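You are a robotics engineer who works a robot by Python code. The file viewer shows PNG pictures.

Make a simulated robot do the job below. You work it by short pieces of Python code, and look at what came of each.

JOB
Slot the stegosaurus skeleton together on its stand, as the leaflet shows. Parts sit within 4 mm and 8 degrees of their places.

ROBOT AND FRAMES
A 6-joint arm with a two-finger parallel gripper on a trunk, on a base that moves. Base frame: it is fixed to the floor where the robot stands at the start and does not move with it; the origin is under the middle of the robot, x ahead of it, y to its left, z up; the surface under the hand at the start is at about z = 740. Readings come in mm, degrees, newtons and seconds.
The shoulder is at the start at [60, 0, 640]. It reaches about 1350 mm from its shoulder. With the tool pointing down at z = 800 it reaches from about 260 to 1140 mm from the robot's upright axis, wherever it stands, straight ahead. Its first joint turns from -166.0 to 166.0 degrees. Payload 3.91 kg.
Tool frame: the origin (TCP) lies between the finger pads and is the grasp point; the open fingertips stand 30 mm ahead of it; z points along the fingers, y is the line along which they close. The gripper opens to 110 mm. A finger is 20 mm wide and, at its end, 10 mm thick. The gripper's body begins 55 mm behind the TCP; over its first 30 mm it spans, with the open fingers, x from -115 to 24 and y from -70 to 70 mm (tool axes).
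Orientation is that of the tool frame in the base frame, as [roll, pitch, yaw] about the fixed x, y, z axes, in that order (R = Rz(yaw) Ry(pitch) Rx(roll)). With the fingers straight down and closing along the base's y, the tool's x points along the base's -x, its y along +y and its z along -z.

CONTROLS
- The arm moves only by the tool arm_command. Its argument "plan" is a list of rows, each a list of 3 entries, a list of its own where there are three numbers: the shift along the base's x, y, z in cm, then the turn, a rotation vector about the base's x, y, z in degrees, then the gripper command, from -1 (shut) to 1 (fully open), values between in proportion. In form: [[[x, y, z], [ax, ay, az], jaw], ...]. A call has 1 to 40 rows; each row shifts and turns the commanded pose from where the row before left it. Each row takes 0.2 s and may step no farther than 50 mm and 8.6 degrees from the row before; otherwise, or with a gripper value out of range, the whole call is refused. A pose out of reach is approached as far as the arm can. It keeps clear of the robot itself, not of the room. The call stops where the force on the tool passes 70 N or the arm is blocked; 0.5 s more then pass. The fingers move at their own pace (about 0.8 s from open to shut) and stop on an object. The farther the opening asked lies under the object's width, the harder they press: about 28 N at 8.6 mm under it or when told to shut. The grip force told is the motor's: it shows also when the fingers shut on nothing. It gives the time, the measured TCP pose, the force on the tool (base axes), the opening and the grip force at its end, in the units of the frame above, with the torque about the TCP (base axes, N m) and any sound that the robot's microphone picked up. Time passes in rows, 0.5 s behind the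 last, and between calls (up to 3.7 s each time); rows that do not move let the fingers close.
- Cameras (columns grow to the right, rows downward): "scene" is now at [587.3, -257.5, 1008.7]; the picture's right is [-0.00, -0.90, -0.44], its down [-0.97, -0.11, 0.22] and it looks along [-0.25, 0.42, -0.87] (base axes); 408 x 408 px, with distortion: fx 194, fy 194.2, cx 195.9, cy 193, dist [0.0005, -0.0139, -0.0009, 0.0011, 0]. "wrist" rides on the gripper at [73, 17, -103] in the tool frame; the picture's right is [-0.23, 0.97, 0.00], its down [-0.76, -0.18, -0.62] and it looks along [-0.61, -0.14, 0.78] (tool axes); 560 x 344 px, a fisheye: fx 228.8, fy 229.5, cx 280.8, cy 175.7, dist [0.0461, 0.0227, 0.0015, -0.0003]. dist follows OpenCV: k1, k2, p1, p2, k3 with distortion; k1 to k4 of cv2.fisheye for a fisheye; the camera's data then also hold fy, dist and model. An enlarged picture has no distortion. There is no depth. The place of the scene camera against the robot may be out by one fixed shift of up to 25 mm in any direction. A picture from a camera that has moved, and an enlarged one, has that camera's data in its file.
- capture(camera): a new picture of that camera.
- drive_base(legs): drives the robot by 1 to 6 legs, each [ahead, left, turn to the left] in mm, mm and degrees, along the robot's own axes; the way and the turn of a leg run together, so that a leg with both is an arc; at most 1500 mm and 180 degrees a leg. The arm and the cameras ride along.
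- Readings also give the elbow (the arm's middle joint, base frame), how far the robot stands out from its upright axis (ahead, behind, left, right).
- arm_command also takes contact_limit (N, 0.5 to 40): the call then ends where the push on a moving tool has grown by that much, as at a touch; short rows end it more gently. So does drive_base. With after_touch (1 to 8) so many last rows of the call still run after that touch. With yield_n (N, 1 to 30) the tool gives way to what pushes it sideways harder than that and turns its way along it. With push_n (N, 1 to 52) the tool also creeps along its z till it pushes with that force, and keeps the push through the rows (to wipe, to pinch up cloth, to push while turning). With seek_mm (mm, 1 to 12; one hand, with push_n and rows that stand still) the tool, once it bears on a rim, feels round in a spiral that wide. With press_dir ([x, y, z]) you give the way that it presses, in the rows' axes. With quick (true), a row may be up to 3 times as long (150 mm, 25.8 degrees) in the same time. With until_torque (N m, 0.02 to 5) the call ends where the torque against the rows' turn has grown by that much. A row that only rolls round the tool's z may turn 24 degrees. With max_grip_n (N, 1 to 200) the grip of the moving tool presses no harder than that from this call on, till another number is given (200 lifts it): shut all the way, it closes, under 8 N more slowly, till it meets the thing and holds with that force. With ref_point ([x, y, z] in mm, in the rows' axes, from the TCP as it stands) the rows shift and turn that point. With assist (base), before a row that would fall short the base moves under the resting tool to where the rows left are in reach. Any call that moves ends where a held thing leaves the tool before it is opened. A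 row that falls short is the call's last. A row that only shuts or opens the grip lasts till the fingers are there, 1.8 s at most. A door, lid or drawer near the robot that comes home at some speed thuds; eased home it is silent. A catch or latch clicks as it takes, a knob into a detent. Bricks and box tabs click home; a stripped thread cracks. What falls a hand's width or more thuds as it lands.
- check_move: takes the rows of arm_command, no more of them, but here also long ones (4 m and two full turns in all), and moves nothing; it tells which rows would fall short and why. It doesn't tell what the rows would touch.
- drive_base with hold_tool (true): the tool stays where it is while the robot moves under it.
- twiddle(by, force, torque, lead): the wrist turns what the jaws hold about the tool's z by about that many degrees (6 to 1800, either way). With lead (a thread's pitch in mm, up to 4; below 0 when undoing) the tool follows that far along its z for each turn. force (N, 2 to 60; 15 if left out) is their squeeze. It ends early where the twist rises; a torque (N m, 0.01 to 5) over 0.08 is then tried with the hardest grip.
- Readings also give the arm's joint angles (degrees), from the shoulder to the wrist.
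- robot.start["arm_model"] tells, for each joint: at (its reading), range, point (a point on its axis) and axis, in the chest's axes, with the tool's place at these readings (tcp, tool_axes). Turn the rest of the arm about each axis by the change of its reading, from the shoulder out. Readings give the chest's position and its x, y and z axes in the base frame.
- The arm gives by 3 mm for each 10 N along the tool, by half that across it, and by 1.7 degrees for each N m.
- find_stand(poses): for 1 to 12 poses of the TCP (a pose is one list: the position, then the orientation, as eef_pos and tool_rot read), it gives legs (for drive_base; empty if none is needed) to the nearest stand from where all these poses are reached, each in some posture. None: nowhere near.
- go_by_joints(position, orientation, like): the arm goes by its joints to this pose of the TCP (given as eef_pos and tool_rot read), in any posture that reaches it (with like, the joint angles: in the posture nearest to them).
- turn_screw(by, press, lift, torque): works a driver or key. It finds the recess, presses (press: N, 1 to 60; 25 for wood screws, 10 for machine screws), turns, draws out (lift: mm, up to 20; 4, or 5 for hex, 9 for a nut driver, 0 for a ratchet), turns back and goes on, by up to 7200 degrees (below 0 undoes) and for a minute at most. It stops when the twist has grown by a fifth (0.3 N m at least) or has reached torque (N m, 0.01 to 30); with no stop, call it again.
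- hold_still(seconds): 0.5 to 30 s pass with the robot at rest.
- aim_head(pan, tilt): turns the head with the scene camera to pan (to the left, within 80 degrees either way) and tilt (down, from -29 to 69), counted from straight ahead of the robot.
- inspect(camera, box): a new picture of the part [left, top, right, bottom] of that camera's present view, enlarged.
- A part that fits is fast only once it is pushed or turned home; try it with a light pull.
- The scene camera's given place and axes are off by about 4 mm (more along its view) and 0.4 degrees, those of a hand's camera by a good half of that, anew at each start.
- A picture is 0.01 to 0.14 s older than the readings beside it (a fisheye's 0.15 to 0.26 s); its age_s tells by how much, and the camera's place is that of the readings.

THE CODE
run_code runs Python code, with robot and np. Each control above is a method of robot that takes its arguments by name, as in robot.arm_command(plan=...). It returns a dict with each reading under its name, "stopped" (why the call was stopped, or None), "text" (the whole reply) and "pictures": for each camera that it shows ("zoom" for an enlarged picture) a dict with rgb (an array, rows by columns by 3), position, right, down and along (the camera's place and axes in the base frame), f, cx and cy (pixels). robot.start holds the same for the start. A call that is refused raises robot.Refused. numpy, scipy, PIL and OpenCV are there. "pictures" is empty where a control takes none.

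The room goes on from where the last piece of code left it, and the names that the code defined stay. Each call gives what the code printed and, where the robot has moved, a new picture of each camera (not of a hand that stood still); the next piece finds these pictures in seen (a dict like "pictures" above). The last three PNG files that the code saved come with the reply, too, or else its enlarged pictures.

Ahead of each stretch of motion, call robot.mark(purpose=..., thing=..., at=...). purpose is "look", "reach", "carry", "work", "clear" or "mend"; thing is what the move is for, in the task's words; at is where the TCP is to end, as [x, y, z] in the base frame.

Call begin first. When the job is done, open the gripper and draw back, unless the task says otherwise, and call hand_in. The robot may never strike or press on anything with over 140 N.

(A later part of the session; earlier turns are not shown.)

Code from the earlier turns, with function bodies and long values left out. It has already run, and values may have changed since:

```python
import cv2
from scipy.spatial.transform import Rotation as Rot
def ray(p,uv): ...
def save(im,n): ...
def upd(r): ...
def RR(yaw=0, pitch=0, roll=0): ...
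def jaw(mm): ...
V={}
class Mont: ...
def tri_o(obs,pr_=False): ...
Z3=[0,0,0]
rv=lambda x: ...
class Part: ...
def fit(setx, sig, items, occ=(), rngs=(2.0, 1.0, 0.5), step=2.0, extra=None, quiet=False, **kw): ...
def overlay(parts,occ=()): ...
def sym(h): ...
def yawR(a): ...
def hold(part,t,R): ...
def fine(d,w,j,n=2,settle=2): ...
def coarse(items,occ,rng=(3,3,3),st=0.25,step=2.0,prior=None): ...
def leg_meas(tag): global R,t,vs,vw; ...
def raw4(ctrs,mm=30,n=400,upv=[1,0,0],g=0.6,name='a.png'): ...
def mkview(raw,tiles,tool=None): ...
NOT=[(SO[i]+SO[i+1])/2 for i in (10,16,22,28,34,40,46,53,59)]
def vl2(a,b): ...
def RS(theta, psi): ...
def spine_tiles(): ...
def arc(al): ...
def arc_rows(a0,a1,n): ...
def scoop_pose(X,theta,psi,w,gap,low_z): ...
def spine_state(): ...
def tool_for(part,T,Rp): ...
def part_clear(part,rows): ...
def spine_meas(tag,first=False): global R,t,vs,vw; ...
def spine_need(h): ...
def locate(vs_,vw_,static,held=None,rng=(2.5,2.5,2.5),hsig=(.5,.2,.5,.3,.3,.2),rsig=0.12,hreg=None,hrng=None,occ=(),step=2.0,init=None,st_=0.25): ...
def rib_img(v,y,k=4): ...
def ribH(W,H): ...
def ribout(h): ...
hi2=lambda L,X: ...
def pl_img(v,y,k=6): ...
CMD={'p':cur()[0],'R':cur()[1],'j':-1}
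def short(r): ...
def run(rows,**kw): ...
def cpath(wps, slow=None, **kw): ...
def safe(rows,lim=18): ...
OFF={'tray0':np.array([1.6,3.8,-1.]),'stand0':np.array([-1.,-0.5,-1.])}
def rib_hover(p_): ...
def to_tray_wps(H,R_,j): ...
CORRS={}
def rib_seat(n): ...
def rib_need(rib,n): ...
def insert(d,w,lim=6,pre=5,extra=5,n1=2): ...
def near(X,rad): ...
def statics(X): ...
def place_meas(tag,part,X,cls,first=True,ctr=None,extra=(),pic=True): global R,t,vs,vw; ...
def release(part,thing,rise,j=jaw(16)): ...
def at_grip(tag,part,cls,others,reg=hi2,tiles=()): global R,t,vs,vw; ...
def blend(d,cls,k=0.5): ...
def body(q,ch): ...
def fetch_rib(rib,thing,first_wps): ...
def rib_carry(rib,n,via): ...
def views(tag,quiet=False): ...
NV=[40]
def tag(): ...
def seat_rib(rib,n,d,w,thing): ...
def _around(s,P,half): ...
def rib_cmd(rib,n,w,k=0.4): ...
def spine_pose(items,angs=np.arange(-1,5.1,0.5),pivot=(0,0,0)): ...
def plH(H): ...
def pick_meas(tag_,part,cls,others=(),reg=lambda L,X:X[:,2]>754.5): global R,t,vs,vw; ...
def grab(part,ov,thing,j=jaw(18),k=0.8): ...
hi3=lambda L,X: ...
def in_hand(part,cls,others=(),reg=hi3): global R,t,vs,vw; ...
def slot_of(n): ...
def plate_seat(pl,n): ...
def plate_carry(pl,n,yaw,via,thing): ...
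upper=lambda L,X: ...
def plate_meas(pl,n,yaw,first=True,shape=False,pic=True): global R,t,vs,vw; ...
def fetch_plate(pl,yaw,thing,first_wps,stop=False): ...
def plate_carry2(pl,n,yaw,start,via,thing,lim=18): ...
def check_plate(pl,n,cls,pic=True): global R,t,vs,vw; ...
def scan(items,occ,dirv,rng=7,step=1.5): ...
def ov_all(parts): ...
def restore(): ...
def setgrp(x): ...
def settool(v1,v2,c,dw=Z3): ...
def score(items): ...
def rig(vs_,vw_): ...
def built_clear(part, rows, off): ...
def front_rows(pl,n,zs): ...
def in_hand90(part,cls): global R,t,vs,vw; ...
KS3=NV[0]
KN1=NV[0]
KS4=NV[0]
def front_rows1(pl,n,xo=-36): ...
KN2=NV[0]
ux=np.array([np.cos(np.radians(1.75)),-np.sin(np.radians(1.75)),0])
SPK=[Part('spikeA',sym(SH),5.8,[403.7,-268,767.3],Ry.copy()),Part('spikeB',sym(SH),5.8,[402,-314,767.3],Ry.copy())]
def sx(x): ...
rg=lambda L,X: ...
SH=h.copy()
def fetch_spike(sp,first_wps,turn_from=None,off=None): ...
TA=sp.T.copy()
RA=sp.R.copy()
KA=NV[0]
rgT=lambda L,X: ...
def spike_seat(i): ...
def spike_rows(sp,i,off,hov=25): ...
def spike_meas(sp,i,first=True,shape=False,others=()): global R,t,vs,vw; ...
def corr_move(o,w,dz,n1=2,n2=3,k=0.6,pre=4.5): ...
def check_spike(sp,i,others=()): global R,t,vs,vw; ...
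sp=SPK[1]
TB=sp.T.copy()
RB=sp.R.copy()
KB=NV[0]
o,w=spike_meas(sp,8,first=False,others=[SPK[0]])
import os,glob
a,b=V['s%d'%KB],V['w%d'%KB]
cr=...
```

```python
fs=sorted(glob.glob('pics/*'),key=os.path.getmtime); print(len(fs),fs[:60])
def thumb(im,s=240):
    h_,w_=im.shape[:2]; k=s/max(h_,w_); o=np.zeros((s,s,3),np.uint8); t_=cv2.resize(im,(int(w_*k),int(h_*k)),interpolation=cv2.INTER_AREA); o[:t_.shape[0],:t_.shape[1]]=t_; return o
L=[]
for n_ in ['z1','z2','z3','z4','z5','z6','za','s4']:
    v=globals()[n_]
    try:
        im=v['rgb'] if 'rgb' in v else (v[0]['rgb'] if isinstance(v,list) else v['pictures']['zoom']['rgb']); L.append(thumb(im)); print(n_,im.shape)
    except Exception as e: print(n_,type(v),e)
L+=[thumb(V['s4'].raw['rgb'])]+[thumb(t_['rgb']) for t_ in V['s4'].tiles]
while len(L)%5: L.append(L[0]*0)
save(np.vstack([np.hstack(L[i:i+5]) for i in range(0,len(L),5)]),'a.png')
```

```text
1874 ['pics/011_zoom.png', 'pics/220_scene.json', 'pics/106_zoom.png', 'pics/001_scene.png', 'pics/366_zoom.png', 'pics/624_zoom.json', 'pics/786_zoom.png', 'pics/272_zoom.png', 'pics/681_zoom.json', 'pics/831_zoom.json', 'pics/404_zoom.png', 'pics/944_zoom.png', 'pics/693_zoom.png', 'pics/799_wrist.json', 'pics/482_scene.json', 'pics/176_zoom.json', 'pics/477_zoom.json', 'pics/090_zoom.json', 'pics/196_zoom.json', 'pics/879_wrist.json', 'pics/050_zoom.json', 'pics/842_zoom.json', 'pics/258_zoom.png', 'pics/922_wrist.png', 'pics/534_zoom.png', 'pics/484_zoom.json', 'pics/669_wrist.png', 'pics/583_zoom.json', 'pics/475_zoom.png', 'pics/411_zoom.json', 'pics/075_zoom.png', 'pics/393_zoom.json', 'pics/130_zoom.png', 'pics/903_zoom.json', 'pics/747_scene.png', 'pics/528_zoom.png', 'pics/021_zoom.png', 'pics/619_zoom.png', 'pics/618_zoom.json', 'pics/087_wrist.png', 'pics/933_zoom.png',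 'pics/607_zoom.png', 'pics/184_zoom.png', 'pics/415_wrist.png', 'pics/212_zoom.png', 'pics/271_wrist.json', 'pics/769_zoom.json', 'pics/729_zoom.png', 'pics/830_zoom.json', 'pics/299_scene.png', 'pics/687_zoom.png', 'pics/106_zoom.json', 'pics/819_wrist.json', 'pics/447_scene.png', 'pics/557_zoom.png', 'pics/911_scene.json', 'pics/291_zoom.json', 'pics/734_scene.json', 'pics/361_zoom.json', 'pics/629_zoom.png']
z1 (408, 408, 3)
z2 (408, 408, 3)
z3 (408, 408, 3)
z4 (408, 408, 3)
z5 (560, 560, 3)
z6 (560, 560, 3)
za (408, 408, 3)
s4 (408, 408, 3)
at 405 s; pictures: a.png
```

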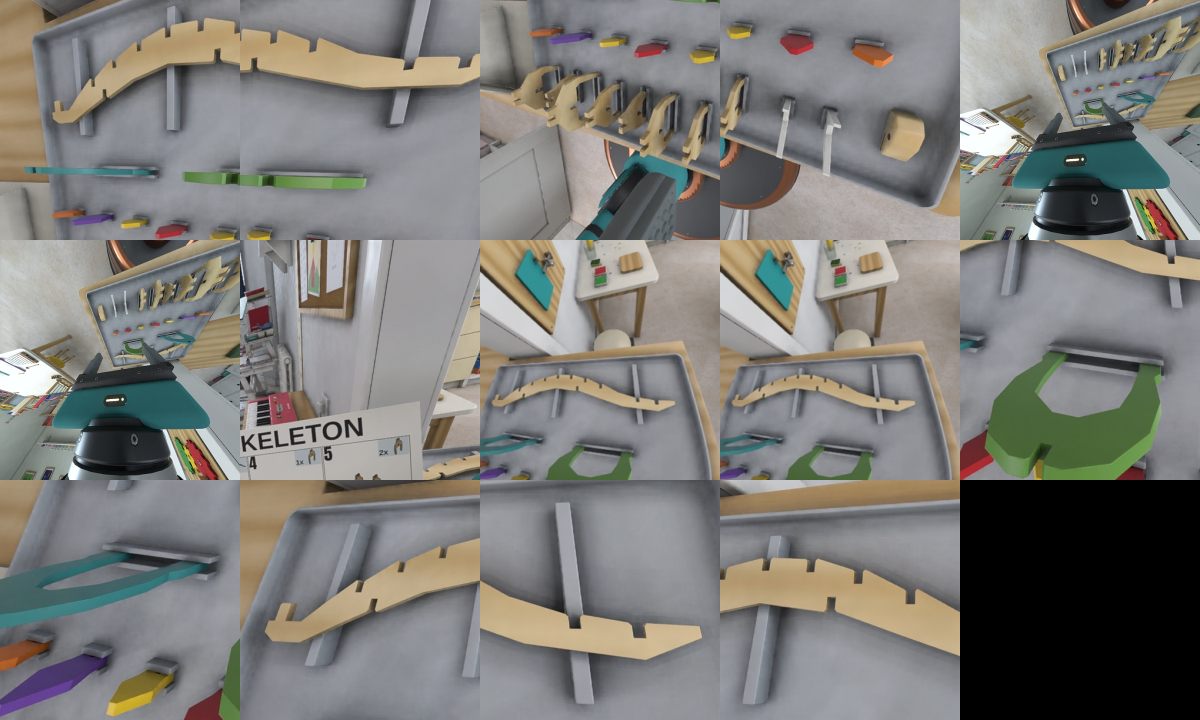

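```python
from PIL import Image
fs=sorted(glob.glob('pics/0[0-9][0-9]_*.png'))[10:74]
L=[]
for f_ in fs:
    im=thumb(np.array(Image.open(f_).convert('RGB')),150); cv2.putText(im,f_[5:8],(2,14),0,.5,(255,0,0),2); L.append(im)
while len(L)%8: L.append(L[0]*0)
save(np.vstack([np.hstack(L[i:i+8]) for i in range(0,len(L),8)]),'a.png')
```

```text
at 405 s; pictures: a.png
```

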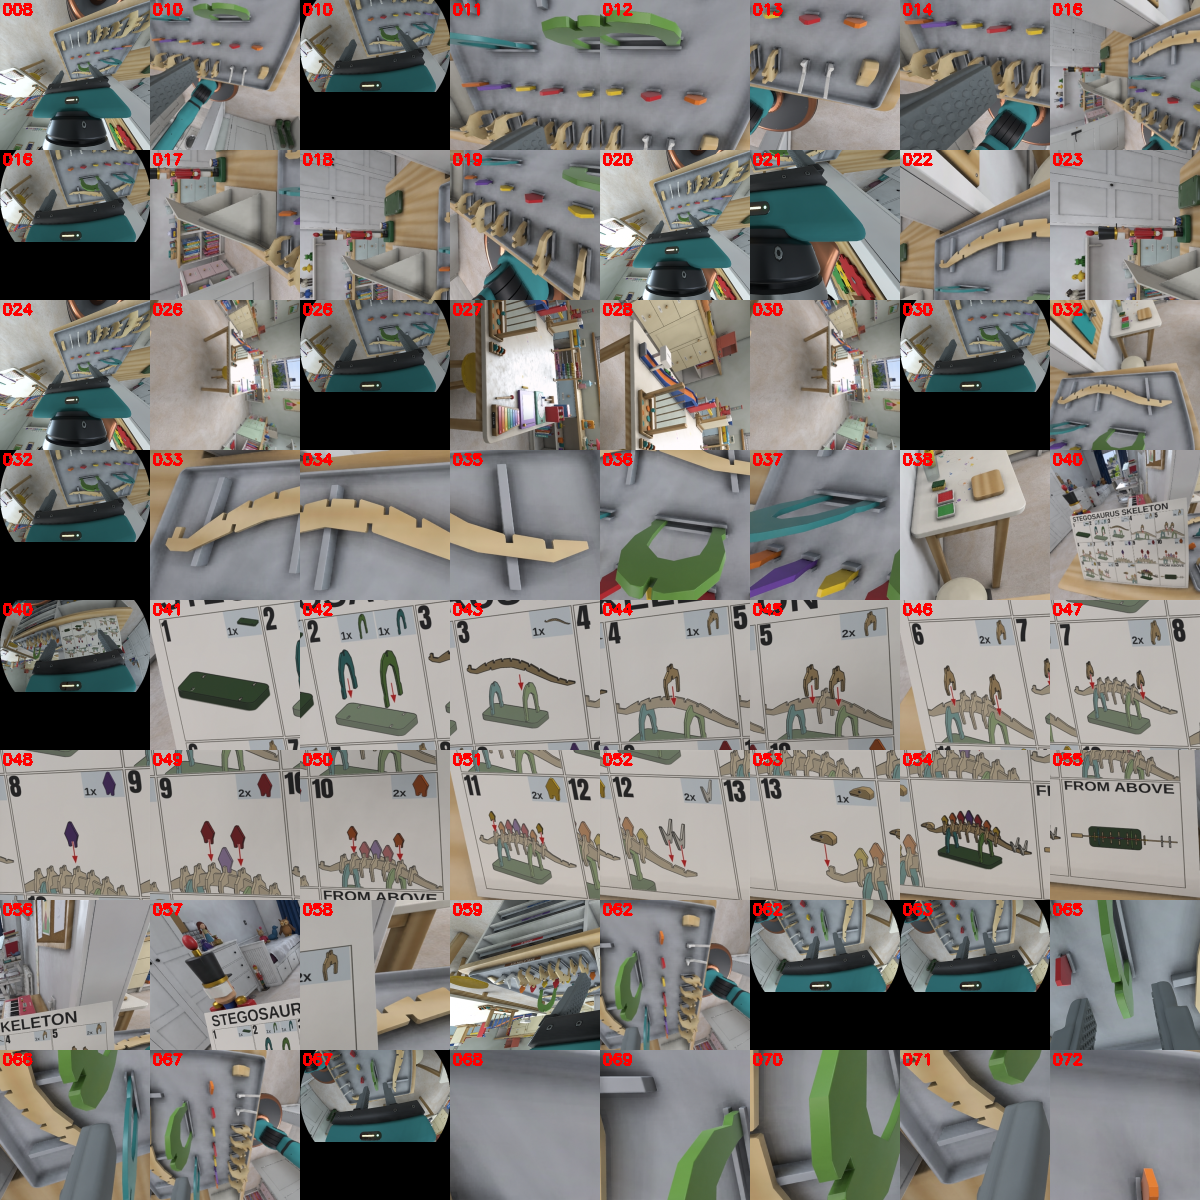

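```python
ims=[np.array(Image.open('pics/%03d_zoom.png'%k).convert('RGB')) for k in (53,54,55,51)]
print([i.shape for i in ims])
big=[cv2.resize(i,None,fx=1.5,fy=1.5,interpolation=cv2.INTER_CUBIC) for i in ims]
save(np.vstack([np.hstack(big[:2]),np.hstack(big[2:])]),'a.png')
import json; print(open('pics/055_zoom.json').read())
```

```text
[(408, 408, 3), (408, 408, 3), (408, 408, 3), (408, 408, 3)]
{"position": [311.8, 293.2, 1109.7], "right": [0.1209, -0.9649, -0.233], "down": [-0.609, 0.1132, -0.785], "along": [0.7839, 0.2368, -0.574], "f": 836.4, "cx": -402.8, "cy": -428.1, "age_s": 0.118}
at 405 s; pictures: a.png
```

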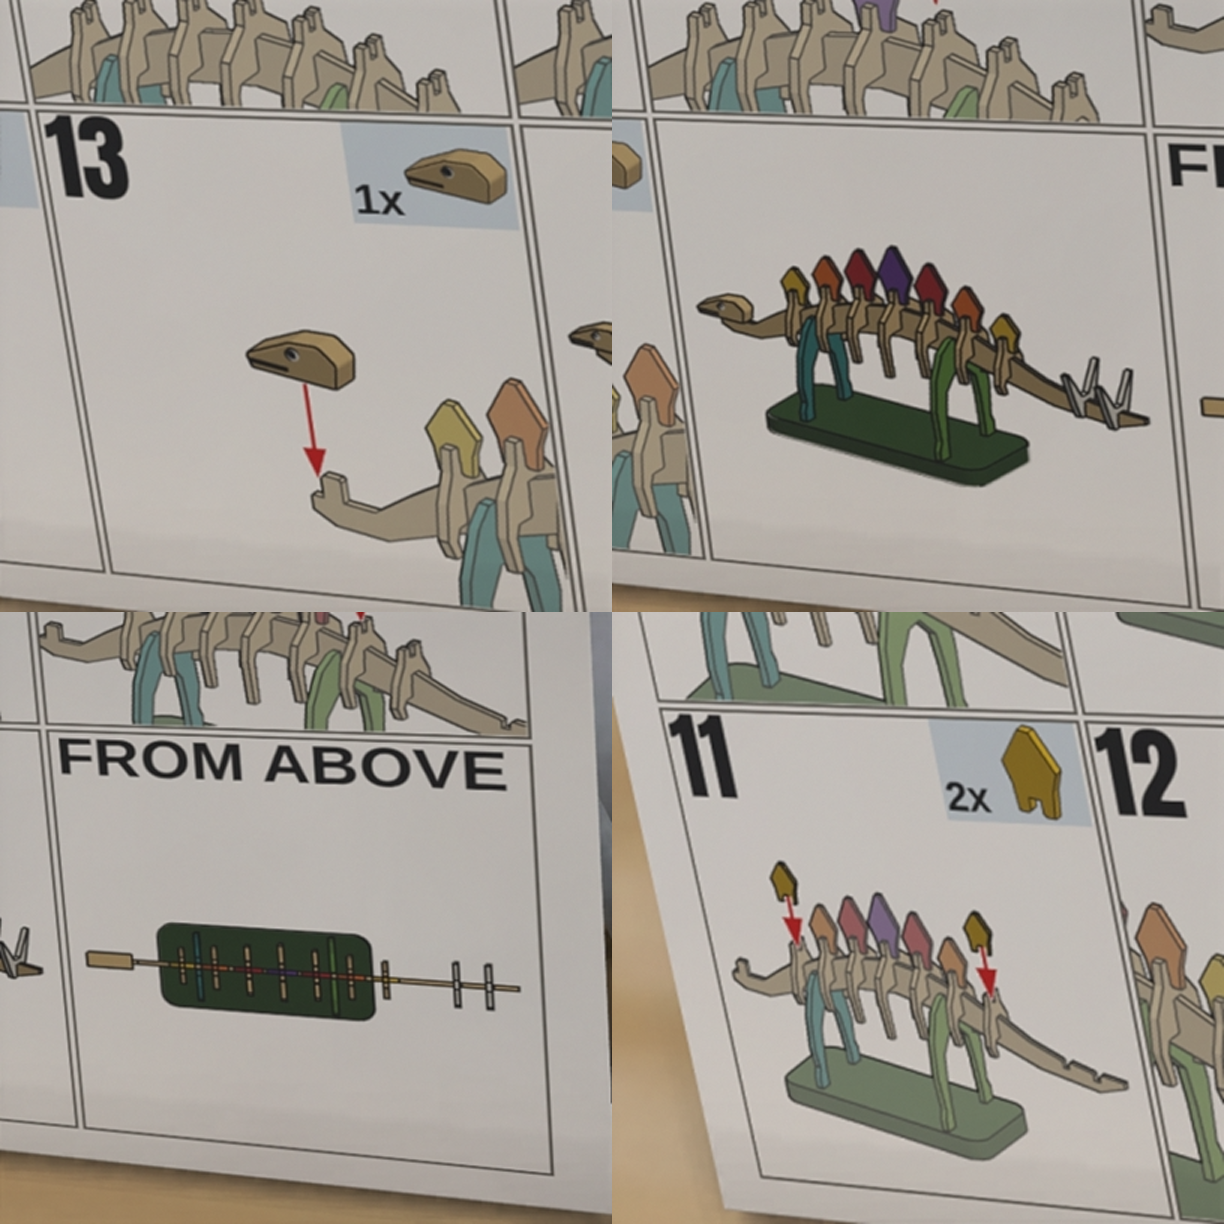

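```python
im=ims[2].astype(np.float32)
big=cv2.resize(ims[2][195:285,50:355],None,fx=4,fy=4,interpolation=cv2.INTER_CUBIC)
# axis through skull centre and tail tip
A_=np.array([110/1.5,(960-612)/1.5]); B_=np.array([518/1.5,(989-612)/1.5])
e=(B_-A_)/np.linalg.norm(B_-A_); nrm=np.array([0.06,1.0])
s_=np.arange(-25,290,.125); q_=np.arange(-22,22,.125)
Xs=A_[0]-.17+s_[None,:]*e[0]+q_[:,None]*nrm[0]; Ys=A_[1]-.17+s_[None,:]*e[1]+q_[:,None]*nrm[1]
W_=cv2.remap(im,Xs.astype(np.float32),Ys.astype(np.float32),cv2.INTER_CUBIC); W8=np.clip(W_,0,255).astype(np.uint8)
save(np.vstack([W8[:,:1260],W8[:,1260:2520]]),'a.png'); print(W8.shape)
```

```text
(352, 2520, 3)
at 405 s; pictures: a.png
```

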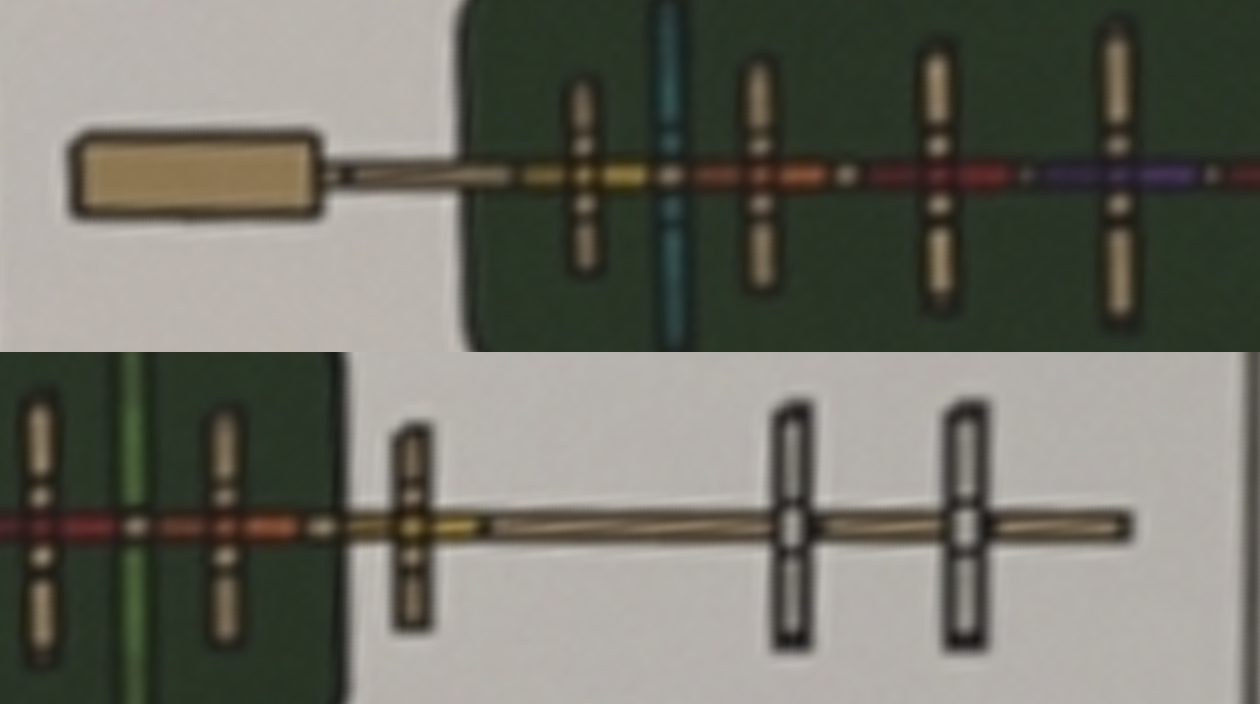

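```python
g=W_.mean(2); c0_=176
def prof(rows_): return g[rows_].mean(0)
rowsR=np.r_[c0_-75:c0_-58,c0_+58:c0_+75]
pR=prof(rowsR)
def peak(p_,u0,sgn=1,h_=9):
    seg_=sgn*p_[u0-h_:u0+h_+1]; k=seg_.argmax()+u0-h_; xx=np.arange(k-4,k+5); cf=np.polyfit(xx-k,sgn*p_[xx],2); return k-cf[1]/(2*cf[0])
us=[peak(pR,u) for u in (585,761,938,1118,1260+40,1260+225,1260+412,1260+792,1260+965)]
Xk=np.array([n_[0] for n_ in NOT]); print(np.round(us,1))
from scipy.optimize import least_squares
def mp(p_,u): return (p_[0]+p_[1]*u/1000)/(1+p_[2]*u/1000)
so=least_squares(lambda p_:mp(p_,np.array(us))-Xk,[300,-210,0]); print(so.x,so.fun)
pS=prof(np.r_[c0_-28:c0_-18,c0_+18:c0_+28]); uf,ub=peak(pS,78,-1),peak(pS,316,-1)
pT=prof(np.r_[c0_-3:c0_+4])
print('skull front/back',mp(so.x,uf),mp(so.x,ub),'tail tip',mp(so.x,peak(pT,1260+1124,-1)),'neck kink',mp(so.x,peak(pT,346,-1)))
for u0 in (1260+792,1260+965): print('spike outline',mp(so.x,peak(pR,u0-14,-1,7)),mp(so.x,peak(pR,u0+14,-1,7)))
def half(p_,a_,b_):
    seg_=p_[a_:b_]; lv=(seg_.max()+seg_.min())/2; k=np.where(np.diff((seg_>lv).astype(int))!=0)[0][0]; return a_+k+(lv-seg_[k])/(seg_[k+1]-seg_[k])
print('outer edges skull',mp(so.x,half(pS,50,78)),mp(so.x,half(pS,316,340)),'spike',mp(so.x,half(pR,1260+760,1260+779)),mp(so.x,half(pR,1260+805,1260+825)))
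```

```text
[ 583.8  760.2  938.6 1118.1 1300.9 1485.  1671.4 2051.5 2225.8]
[ 302.5  -217.47    0.04] [ 0.1  -0.06 -0.12  0.06 -0.03 -0.03  0.08  0.11 -0.11]
skull front/back 284.9662189312443 231.1065758616763 tail tip -197.95194159343865 neck kink 224.26358484455403
spike outline -130.82183886699562 -135.9354875793423
spike outline -164.43924390568057 -170.36305520417
outer edges skull 287.2114052296505 229.1001933185518 spike -129.0076313759208 -137.77534668163466
at 405 s; pictures: none, as the robot has not moved
```

```python
keysK=('s32','w32','w42','s%d'%KA,'w%d'%KA,'s%d'%KB,'w%d'%KB,'w%d'%KS3,'s42')
M_=Mont([V[k].crop([403,-375,755],80,400,upv=[0,0,1]) for k in keysK],3)
X,e=tri_o([M_.ob(564,203),M_.ob(961,204),M_.ob(200,618),M_.ob(555,597),M_.ob(994,1012)]); print('eye',X,e)
X2,e=tri_o([M_.ob(584,250),M_.ob(981,250),M_.ob(219,650),M_.ob(572,646),M_.ob(1015,1051)]); print('mouth back',X2,e)
X3,e=tri_o([M_.ob(691,272),M_.ob(1085,278),M_.ob(309,615),M_.ob(664,695),M_.ob(1112,1024)]); print('mouth front',X3,e)
L=[]
for k in ('w42','s%d'%KA,'w%d'%KA,'s42'):
    o_=X+ux*(-40)+[0,0,775-X[2]]
    im=V[k].plane(o_,ux,[0,0,-1],75,36,8).copy()
    for g_ in range(0,600,40): cv2.line(im,(g_,0),(g_,287),(0,255,255),1) if g_%80==0 else None
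    for g_ in range(40,288,80): cv2.line(im,(0,g_),(599,g_),(0,255,255),1)
    L.append(im)
save(np.vstack([np.hstack(L[:2]),np.hstack(L[2:])]),'a.png')
```

```text
eye [ 407.74 -366.54  759.54] 0.22626750718794805
mouth back [ 403.58 -366.15  748.79] 0.16882394835721884
mouth front [ 381.74 -365.77  748.6 ] 0.28652368927077243
at 405 s; pictures: a.png
```

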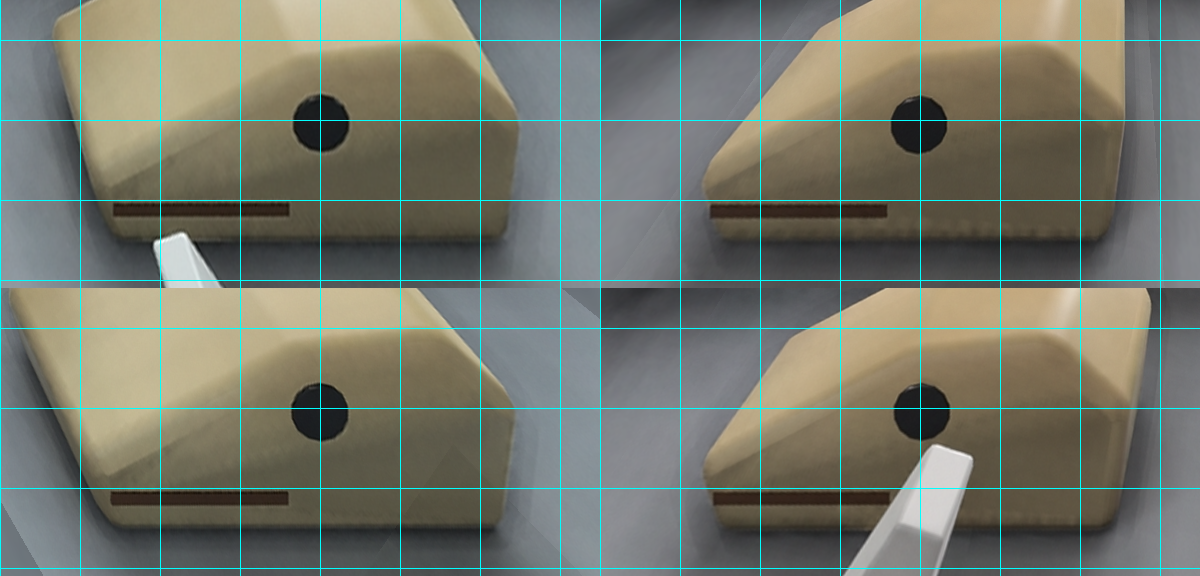

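```python
from scipy.spatial import ConvexHull
class Sil:
    # outline of the rounded skull as one camera sees it
    def __init__(s,sk,v): s.sk=sk; s.v=v; s.name='skull'; s.solid=False
    def l(s,P): return s.sk.l(P)
    def verts(s):
        I=s.sk.inner; h=s.sk.th/2-s.sk.r
        return np.vstack([np.c_[I[:,0],np.full(len(I),sg*h),I[:,1]] for sg in (-1,1)])
    def samples(s,step=2.0):
        Vv=s.verts(); c=s.l(s.v.c); a=Vv.mean(0)-c; a/=np.linalg.norm(a); e1=np.cross(a,[.1,.2,1]); e1/=np.linalg.norm(e1); e2=np.cross(a,e1)
        D=Vv-c; hv=ConvexHull(np.c_[D@e1,D@e2]/(D@a)[:,None]).vertices; S=[]
        for i,j in zip(hv,np.roll(hv,-1)):
            L=np.linalg.norm(Vv[j]-Vv[i]); n=np.cross(D[i],D[j]); n/=np.linalg.norm(n)
            if n@a>0: n=-n
            if L<2.5: continue
            k=max(2,int(L/step))
            for fr in (0.8+(np.arange(k)+.5)/k*(L-1.6))/L: S.append((i,j,fr,*n))
        return np.array(S)
    def pts(s,S):
        Vv=s.verts(); a=Vv[S[:,0].astype(int)]; b=Vv[S[:,1].astype(int)]
        return s.sk.w(a+(b-a)*S[:,2:3]+s.sk.r*S[:,3:6])
    def tans(s,S):
        Vv=s.verts(); e=Vv[S[:,1].astype(int)]-Vv[S[:,0].astype(int)]; return (e/np.linalg.norm(e,axis=1)[:,None])@s.sk.R.T
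    def facing(s,S,c): return np.ones(len(S),bool)
    def blocks(s,X,c,grow=0): return np.zeros(len(X),bool)
class Mark(Part):
    def __init__(s,sk,kind,side): s.sk=sk; s.kind=kind; s.side=side; s.name=kind; s.solid=False; s.th=0; s._m=None
    T=property(lambda s:s.sk.w([0,s.side*(s.sk.th/2+s.sk.dy),0])); R=property(lambda s:s.sk.R)
    @property
    def out(s):
        m=s.sk.marks
        if s.kind=='eye': a=np.arange(8)*np.pi/4+.2; return np.c_[m[0]+m[2]/np.cos(np.pi/8)*.985*np.cos(a),m[1]+m[2]/np.cos(np.pi/8)*.985*np.sin(a)]
        return np.array([[m[3],m[5]-m[6]],[m[4],m[5]-m[6]],[m[4],m[5]+m[6]],[m[3],m[5]+m[6]]])
    def facing(s,S,c):
        d=s.sk.l(c)-s.sk.l(s.T); return np.full(len(S),d[1]*s.side/np.linalg.norm(d)>0.15)
IN0=np.array([[-13.5,2],[32.5,2],[34.5,7.5],[10.5,23],[-7.5,24.3],[-15,15.3]])
skull=Part('skull',IN0,20.,np.zeros(3),yawR(180-1.3)); skull.inner=IN0.copy(); skull.r=2.0; skull.dy=0.1; skull.marks=np.array([8,16,3.5,12,34,5.2,.8])
skull.T=X-skull.R@[8,-10,16]; print(skull.T)
def sk_items(v,marks=True): return [(Sil(skull,v),v,None)]+([(Mark(skull,k,sg),v,None) for k in ('eye','mouth') for sg in (-1,1)] if marks else [])
def sk_overlay(extra=(),occ=()):
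    def d(im,c):
        overlay([i[0] for i in sk_items(c['view'])],occ)(im,c)
        if extra: overlay(list(extra),list(occ)+[skull])(im,c)
    return d
M_.save(sk_overlay())
```

```text
[ 415.52 -376.71  743.54]
at 405 s; pictures: a.png
```

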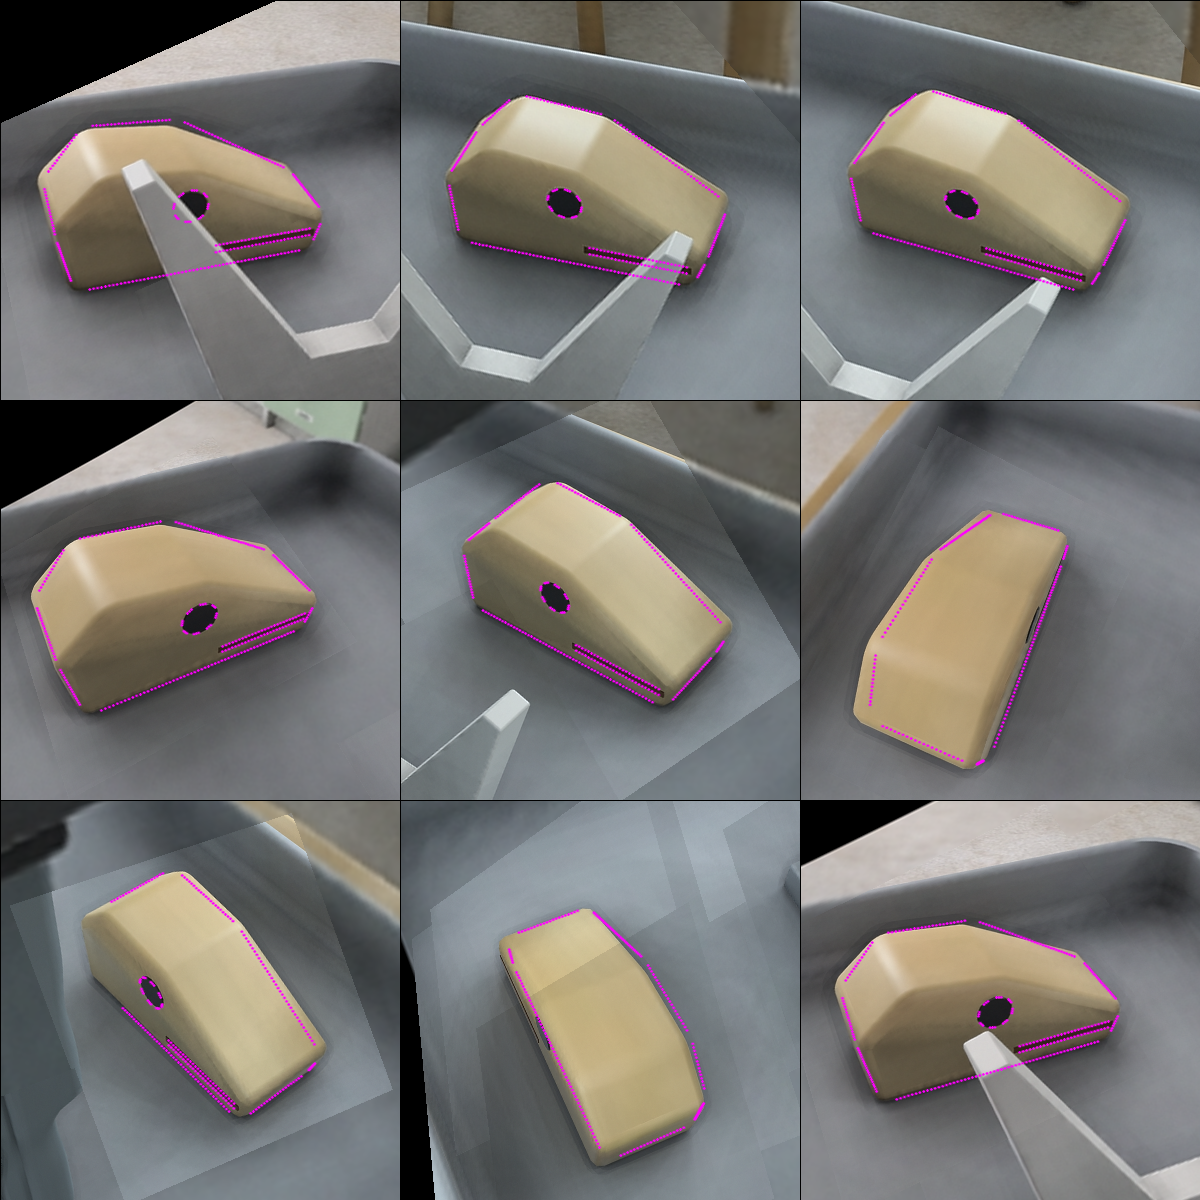

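```python
dA=Part('dA',sym(SH)*1.05,7.5,TA,RA); dB=Part('dB',sym(SH)*1.05,7.5,TB,RB)
setsK=[('32','sw'),('42','sw'),(str(KA),'sw'),(str(KB),'sw'),(str(KS3),'w')]
ST1={k:(V['s'+k].c.copy(),V['s'+k].R.copy(),V['w'+k].c.copy(),V['w'+k].R.copy(),V['s'+k].t.copy()) for k,_ in setsK}
TK=skull.T.copy(); RK=skull.R.copy(); MK=np.array([8,16,3.5,12,34,5.2,.8])
def sx(x):
    I=IN0+x[:12].reshape(6,2); I[1,1]=I[0,1]; skull.r=2+x[12]; skull.inner=I; skull.th=21+x[13]
    skull.marks=MK+np.r_[0,0,x[14:19]]; skull.T=TK+x[19:22]+[0,-.5,0]; skull.R=RK@yawR(x[22]); skull.dy=.1+x[23]
    for i,(k,_) in enumerate(setsK):
        a,b=V['s'+k],V['w'+k]; ac,aR,bc,bR,t_=ST1[k]; y=x[24+6*i:30+6*i]; Q=rv(y[3:])
        a.c=t_+y[:3]+Q@(ac-t_); b.c=t_+y[:3]+Q@(bc-t_); a.R=aR@Q.T; b.R=bR@Q.T
sig=[1]*12+[.7,1.5]+[.2,.4,.4,.3,.15]+[1,1,1,1,.1]+[.3,.3,.3,.1,.1,.1]*3+[1.2,1.2,1.2,.15,.15,.15]+[.4,.4,.4,.1,.1,.1]
its=[]
for k,cs_ in setsK:
    for c in cs_:
        v=V[c+k]
        for it in sk_items(v):
            early=k in ('32','42')
            its.append((it[0],v,(lambda L,X_,v=v:~(dA.blocks(X_,v.c)|dB.blocks(X_,v.c))) if early else None))
x,sd=fit(sx,sig,its,occ=[],rngs=(2.5,2.0,1.5,1.0,.6,.4,.3),step=1.5)
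print('inner',skull.inner,'r',skull.r,'th',skull.th,'marks',skull.marks,skull.dy,'T',skull.T,'yaw',x[22]); print(x[24:].reshape(-1,6)); print(sd[:24])
M_=Mont([V[k].crop([403,-375,755],80,400,upv=[0,0,1]) for k in keysK],3); M_.save(sk_overlay())
```

```text
fit [('skull', 's', 92, 0.03), ('eye', 's', 10, 0.1), ('mouth', 's', 17, 0.06), ('skull', 'w', 96, 0.04), ('eye', 'w', 16, 0.05), ('mouth', 'w', 15, 0.03), ('skull', 's', 96, 0.02), ('eye', 's', 16, 0.06), ('mouth', 's', 28, 0.03), ('skull', 'w', 99, 0.03), ('eye', 'w', 16, 0.05), ('mouth', 'w', 24, 0.01), ('skull', 's', 103, 0.03), ('eye', 's', 16, 0.06), ('mouth', 's', 28, 0.01), ('skull', 'w', 99, 0.03), ('eye', 'w', 16, 0.05), ('mouth', 'w', 28, 0.06), ('skull', 's', 94, 0.04), ('skull', 'w', 84, 0.03), ('eye', 'w', 16, 0.08), ('mouth', 'w', 28, 0.06), ('skull', 'w', 99, 0.01)]
inner [[-14.52   2.45]
 [ 33.     2.45]
 [ 34.81   8.07]
 [  9.48  21.24]
 [ -7.34  23.1 ]
 [-16.03  15.42]] r 1.6893873313468504 th 21.973056485972574 marks [ 8.   16.    3.58 12.   34.    5.17  0.85] 0.0750534973562626 T [ 415.42 -378.12  743.33] yaw -0.4853114061752726
[[-0.09  0.18  0.15 -0.    0.03  0.  ]
 [-0.06  0.04  0.05  0.02  0.03  0.  ]
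 [ 0.25 -0.25 -0.17 -0.    0.06 -0.05]
 [-0.11  0.13  0.16  0.01  0.08 -0.08]
 [-0.16  0.19 -0.04 -0.01 -0.03  0.05]]
[0.1  0.08 0.1  1.   0.11 0.07 0.15 0.11 0.09 0.11 0.1  0.08 0.1  0.06
 0.02 0.4  0.4  0.04 0.02 0.2  0.17 0.2  0.07 0.05]
at 405 s; pictures: a.png
```

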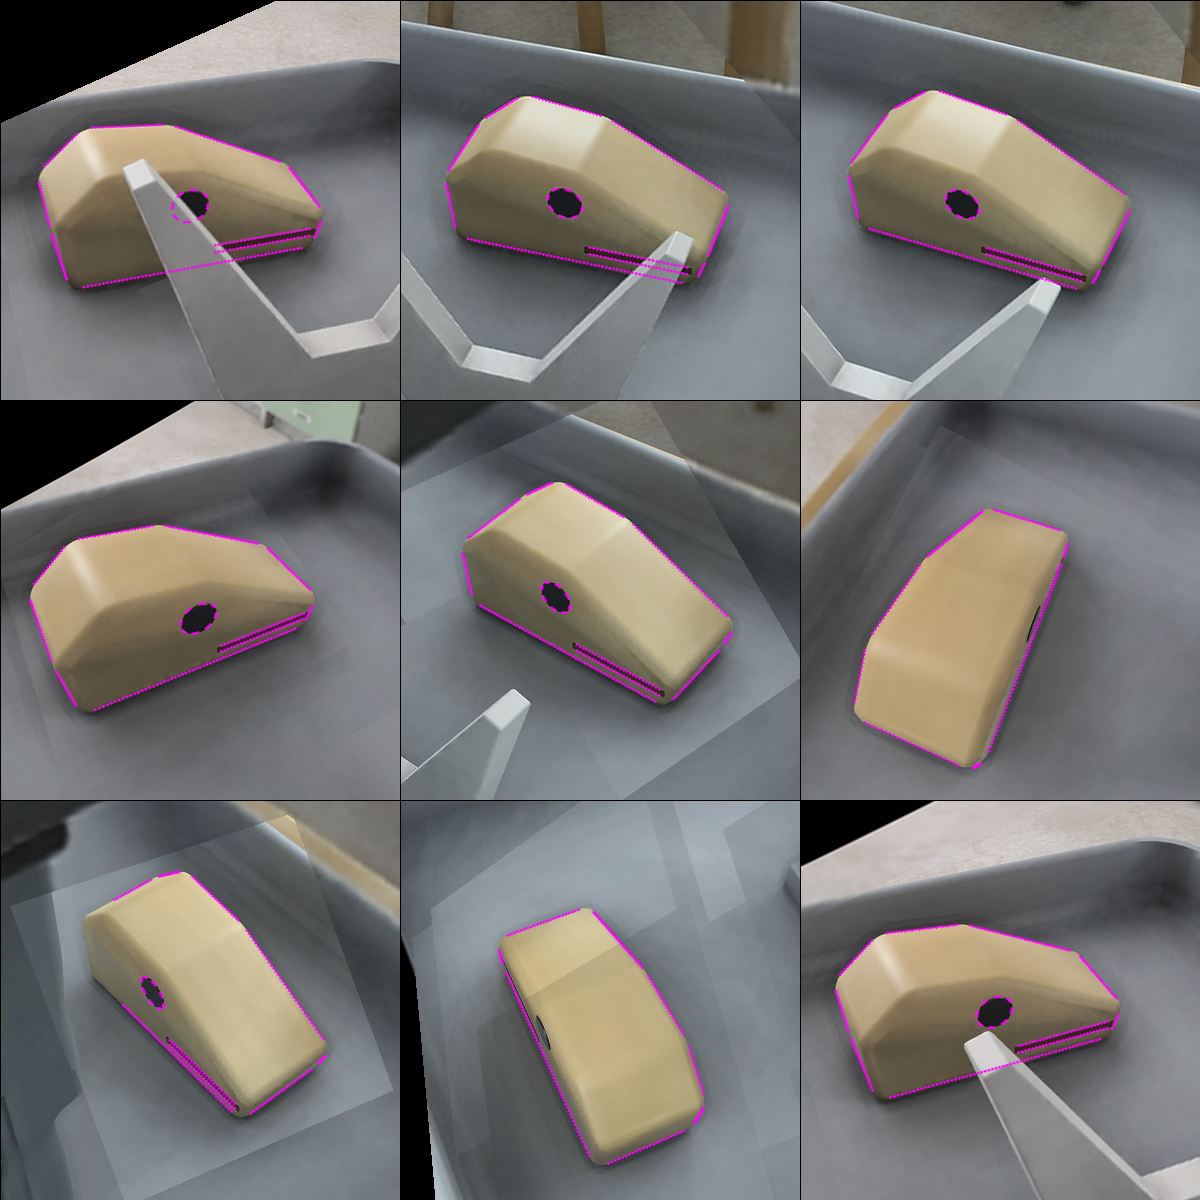

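```python
I=skull.inner; cI=I.mean(0); skull.out=np.array([[-15.8,.8],[34.3,.8],[36.6,8.9],[10,22.9],[-8,24.9],[-17.8,16]])
SOCK=np.array([-0.4,0,0.6]); TILT=30
Rp=RR(-1.8,TILT); zt=Rp.as_matrix()[:,2]
Gs=skull.w([6,0,9])-30*zt; off=np.array([4.3,1.3,0.3]); j=jaw(38); print(Gs,zt)
robot.mark(purpose='reach',thing='skull',at=Gs.tolist())
R00=CMD['R']
wp=[([748,268,962],R00,jaw(22)),([655,160,990],RR(-2.2),jaw(26)),([560,-40,950],RR(-2,8),j),(Gs+off-zt*75+[22,25,15],Rp,j),(Gs+off-zt*42,Rp,j)]
rows=cpath(wp,slow=zt*10,rnd=45)+[[Z3,Z3,j]]*2
built_clear(None,rows[:5],OFF['stand0'])
r=run(safe(rows))
```

```text
[ 394.43 -377.46  778.31] [ 0.5  -0.02 -0.87]
{'fingers': (13.2, [767.0, 290.0, 939.0]), 'body': (66.5, [767.0, 290.0, 939.0])}
29 rows, clearance ((46, 'head', 'wall'), [651.0, 148.0, 986.0]) ik 0.0
t=411.8 pos [380.5, -377.9, 806.7] rot [179.7, 29.9, 177.6] F [0.2, -0.1, 0.0] M [-0.01, 0.0, -0.03] w 38.4 g 0.1  []
at 412 s; pictures: scene, wrist
```

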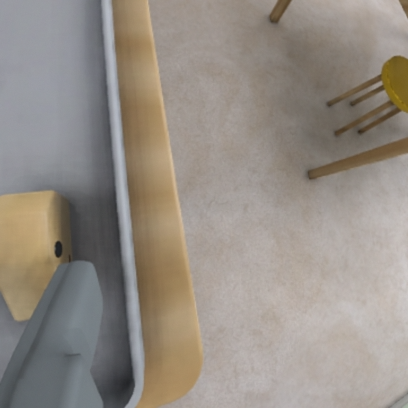

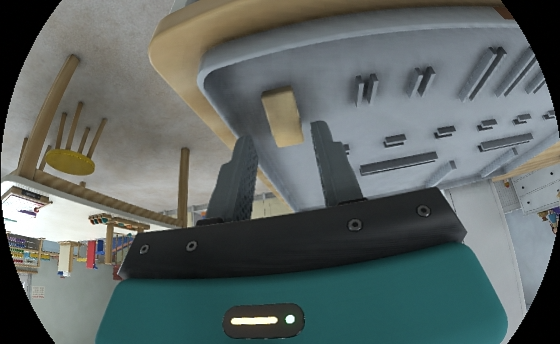

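```python
vs,vw,t,R=views(tag(),quiet=True); KP=NV[0]
for b_ in ([0,180,80,260],[0,245,80,325],[0,170,165,335]): vs.add(b_)
for b_ in ([250,80,320,150],[195,50,295,150]): vw.add(b_)
def sk_tool(vs,vw,c_,rng=(3.5,3.5,3)):
    settool(vs,vw,c_); its=sk_items(vs)+sk_items(vw)
    sh,q,N=coarse(its,[],rng,st=.5,step=1.5,prior=np.array(rng)*2); c1=c_-sh
    x,sd=fit(lambda x:settool(vs,vw,c1+x[:3],x[3:]),[1,1,1,.15,.15,.15],its,rngs=(1,.6,.3),step=1.5); print(sh,q,N,'corr',c1+x[:3],x[3:],sd)
    return vs.t,vs.Rt,c1+x[:3]
t,R,cP=sk_tool(vs,vw,np.array([-2.6,1.2,-1.4])); print('cmd-seen',CMD['p']-t,'fingertip in skull',skull.l(t+R@[0,0,30]),'rot',Rot.from_matrix(Rp.as_matrix()@R.T).as_rotvec(degrees=True))
for uv in ((113,120),(124,230)):
    d_=ray(vs.raw,uv); d_=vs.R.T@(vs.R0@d_); print([np.round(vs.c+d_*(z_-vs.c[2])/d_[2]) for z_ in (755,765)])
Mont([vs.crop(skull.w([5,0,12]),80,400),vw.crop(skull.w([5,0,12]),80,400)],2).save(sk_overlay())
```

```text
fit [('skull', 's', 50, 0.05), ('eye', 's', 15, 0.19), ('mouth', 's', 4, 0.07), ('skull', 'w', 84, 0.06)]
[-0.5  2.   0. ] 3.5 113 corr [-2.18 -0.79 -1.31] [-0.1  -0.13  0.09] [0.12 0.11 0.08 0.11 0.13 0.06]
cmd-seen [4.58 3.08 0.67] fingertip in skull [22.21  1.96 36.35] rot [0.07 0.03 0.54]
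[array([ 467., -417.,  755.]), array([ 462., -418.,  765.])]
[array([ 410., -416.,  755.]), array([ 410., -417.,  765.])]
at 412 s; pictures: a.png
```

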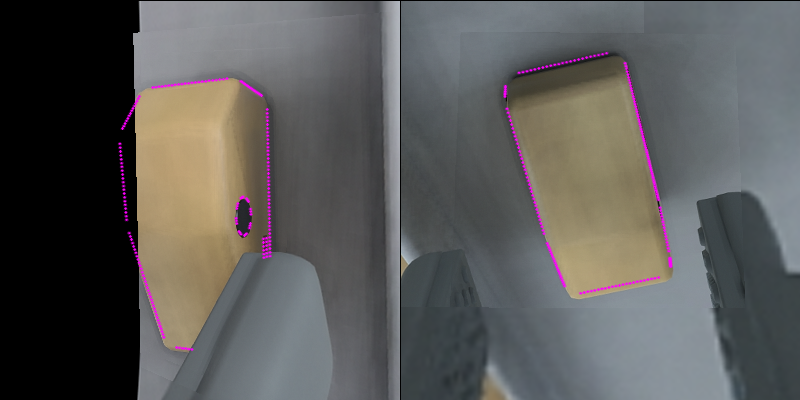

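```python
d=skull.w([6,0,9.3])-(t+R@[0,0,30]); print(d)
robot.mark(purpose='reach',thing='skull',at=(t+d).tolist())
dl=np.array([0,d[1],0])
rows=fine((d-dl)*.35+dl*.9,[0,0,.45],jaw(34),n=2,settle=0)+fine((d-dl)*.65,Z3,jaw(34),n=4,settle=1)+[[Z3,Z3,-1]]+[[Z3,Z3,-1]]*2
r=run(rows)
TK=skull.T.copy(); RK=skull.R.copy()
vs,vw,t,R=views(tag(),quiet=True); KG=NV[0]
for b_ in ([0,215,80,295],[0,275,80,355],[0,200,165,365]): vs.add(b_)
for b_ in ([245,85,315,155],[245,125,315,195],[195,60,315,180]): vw.add(b_)
t,R,cG=sk_tool(vs,vw,cP,rng=(2.5,2.5,2.5)); print('cmd-seen',CMD['p']-t,'fingertip in skull',skull.l(t+R@[0,0,30]))
Mont([vs.crop(skull.w([0,0,12]),70,400),vw.crop(skull.w([10,0,12]),70,400)],2).save(sk_overlay())
```

```text
[ 16.26   1.45 -27.05]
t=414.3 pos [396.5, -376.6, 776.9] rot [179.7, 29.7, 177.9] F [-0.8, -0.5, 0.4] M [0.0, 0.0, 0.0] w 21.3 g 27.8  []
fit [('skull', 's', 17, 0.01), ('skull', 'w', 52, 0.02)]
[-0.5  0.5  1.5] 3.47 67 corr [-1.83 -1.43 -2.69] [-0.02  0.04 -0.01] [0.05 0.07 0.05 0.13 0.11 0.09]
cmd-seen [4.75 3.21 2.22] fingertip in skull [6.3  0.08 7.67]
at 414 s; pictures: scene, wrist, a.png
```

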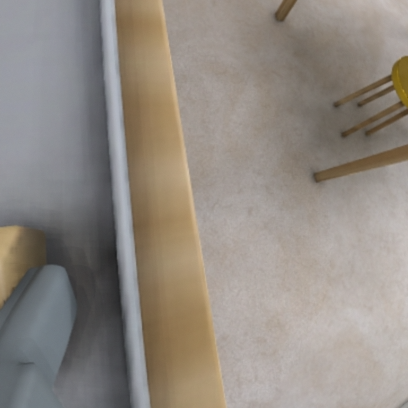

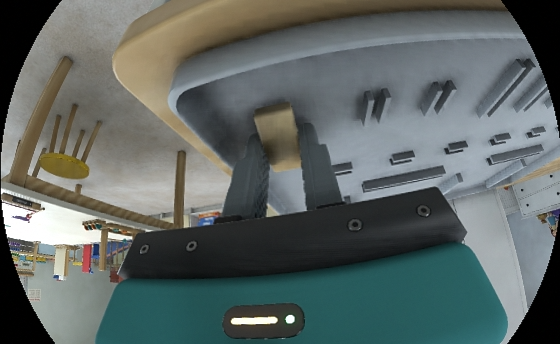

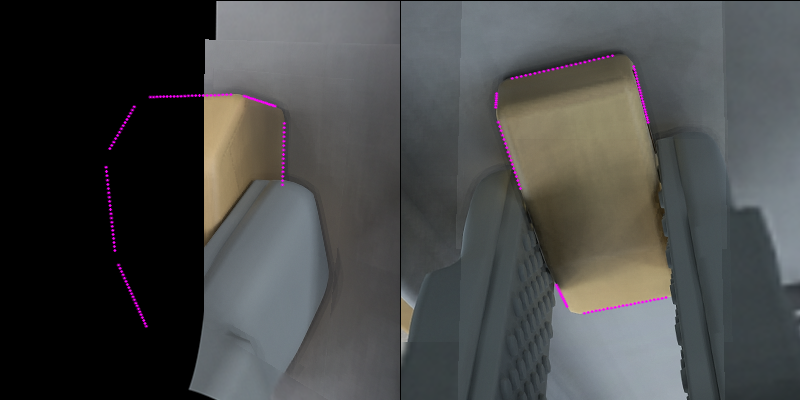

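```python
skull.held=True; hold(skull,t,R); print(skull.inh)
keysF=['s60','s64','s67','s73','w74','w75','w%d'%KS4,'w%d'%KN1,'w%d'%KN2,'w66','w6','s8']
L=[]
def floor_img(v):
    im=v.plane([700,1400,0],[0,-1,0],[-1,0,0],1500,1300,0.2).copy()
    P2=lambda x_,y_:(int((1400-y_)*.2),int((700-x_)*.2))
    for y_ in (0,620): cv2.circle(im,P2(-15,y_),61,(255,0,255),1)
    cv2.line(im,P2(290,0),P2(290,620),(255,0,255),1); cv2.line(im,P2(-320,0),P2(-320,620),(255,0,255),1)
    return im
for k in keysF:
    im=floor_img(V[k]); cv2.putText(im,k,(2,14),0,.5,(255,255,0),1); L.append(im)
save(np.vstack([np.hstack(L[i:i+4]) for i in range(0,12,4)]),'a.png')
ims=[np.array(Image.open(f_).convert('RGB')) for f_ in ('pics/016_scene.png','pics/017_zoom.png','pics/018_zoom.png')]
save(np.hstack(ims),'b.png'); print(open('pics/016_scene.json').read())
```

```text
(array([-1.66,  0.08, 39.79]), array([[ 0.87, -0.  , -0.5 ],
       [-0.  , -1.  ,  0.  ],
       [-0.5 , -0.  , -0.87]]))
{"position": [617.2, -214.3, 1048.4], "right": [-0.0016, -0.5743, -0.8187], "down": [-1.0, 0.0008, 0.0014], "along": [-0.0001, 0.8187, -0.5743], "f": 194.0, "cx": 195.9, "cy": 193.0, "fy": 194.2, "dist": [0.0005, -0.0139, -0.0009, 0.0011, 0], "model": "radial", "age_s": 0.124}
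at 414 s; pictures: a.png, b.png
```

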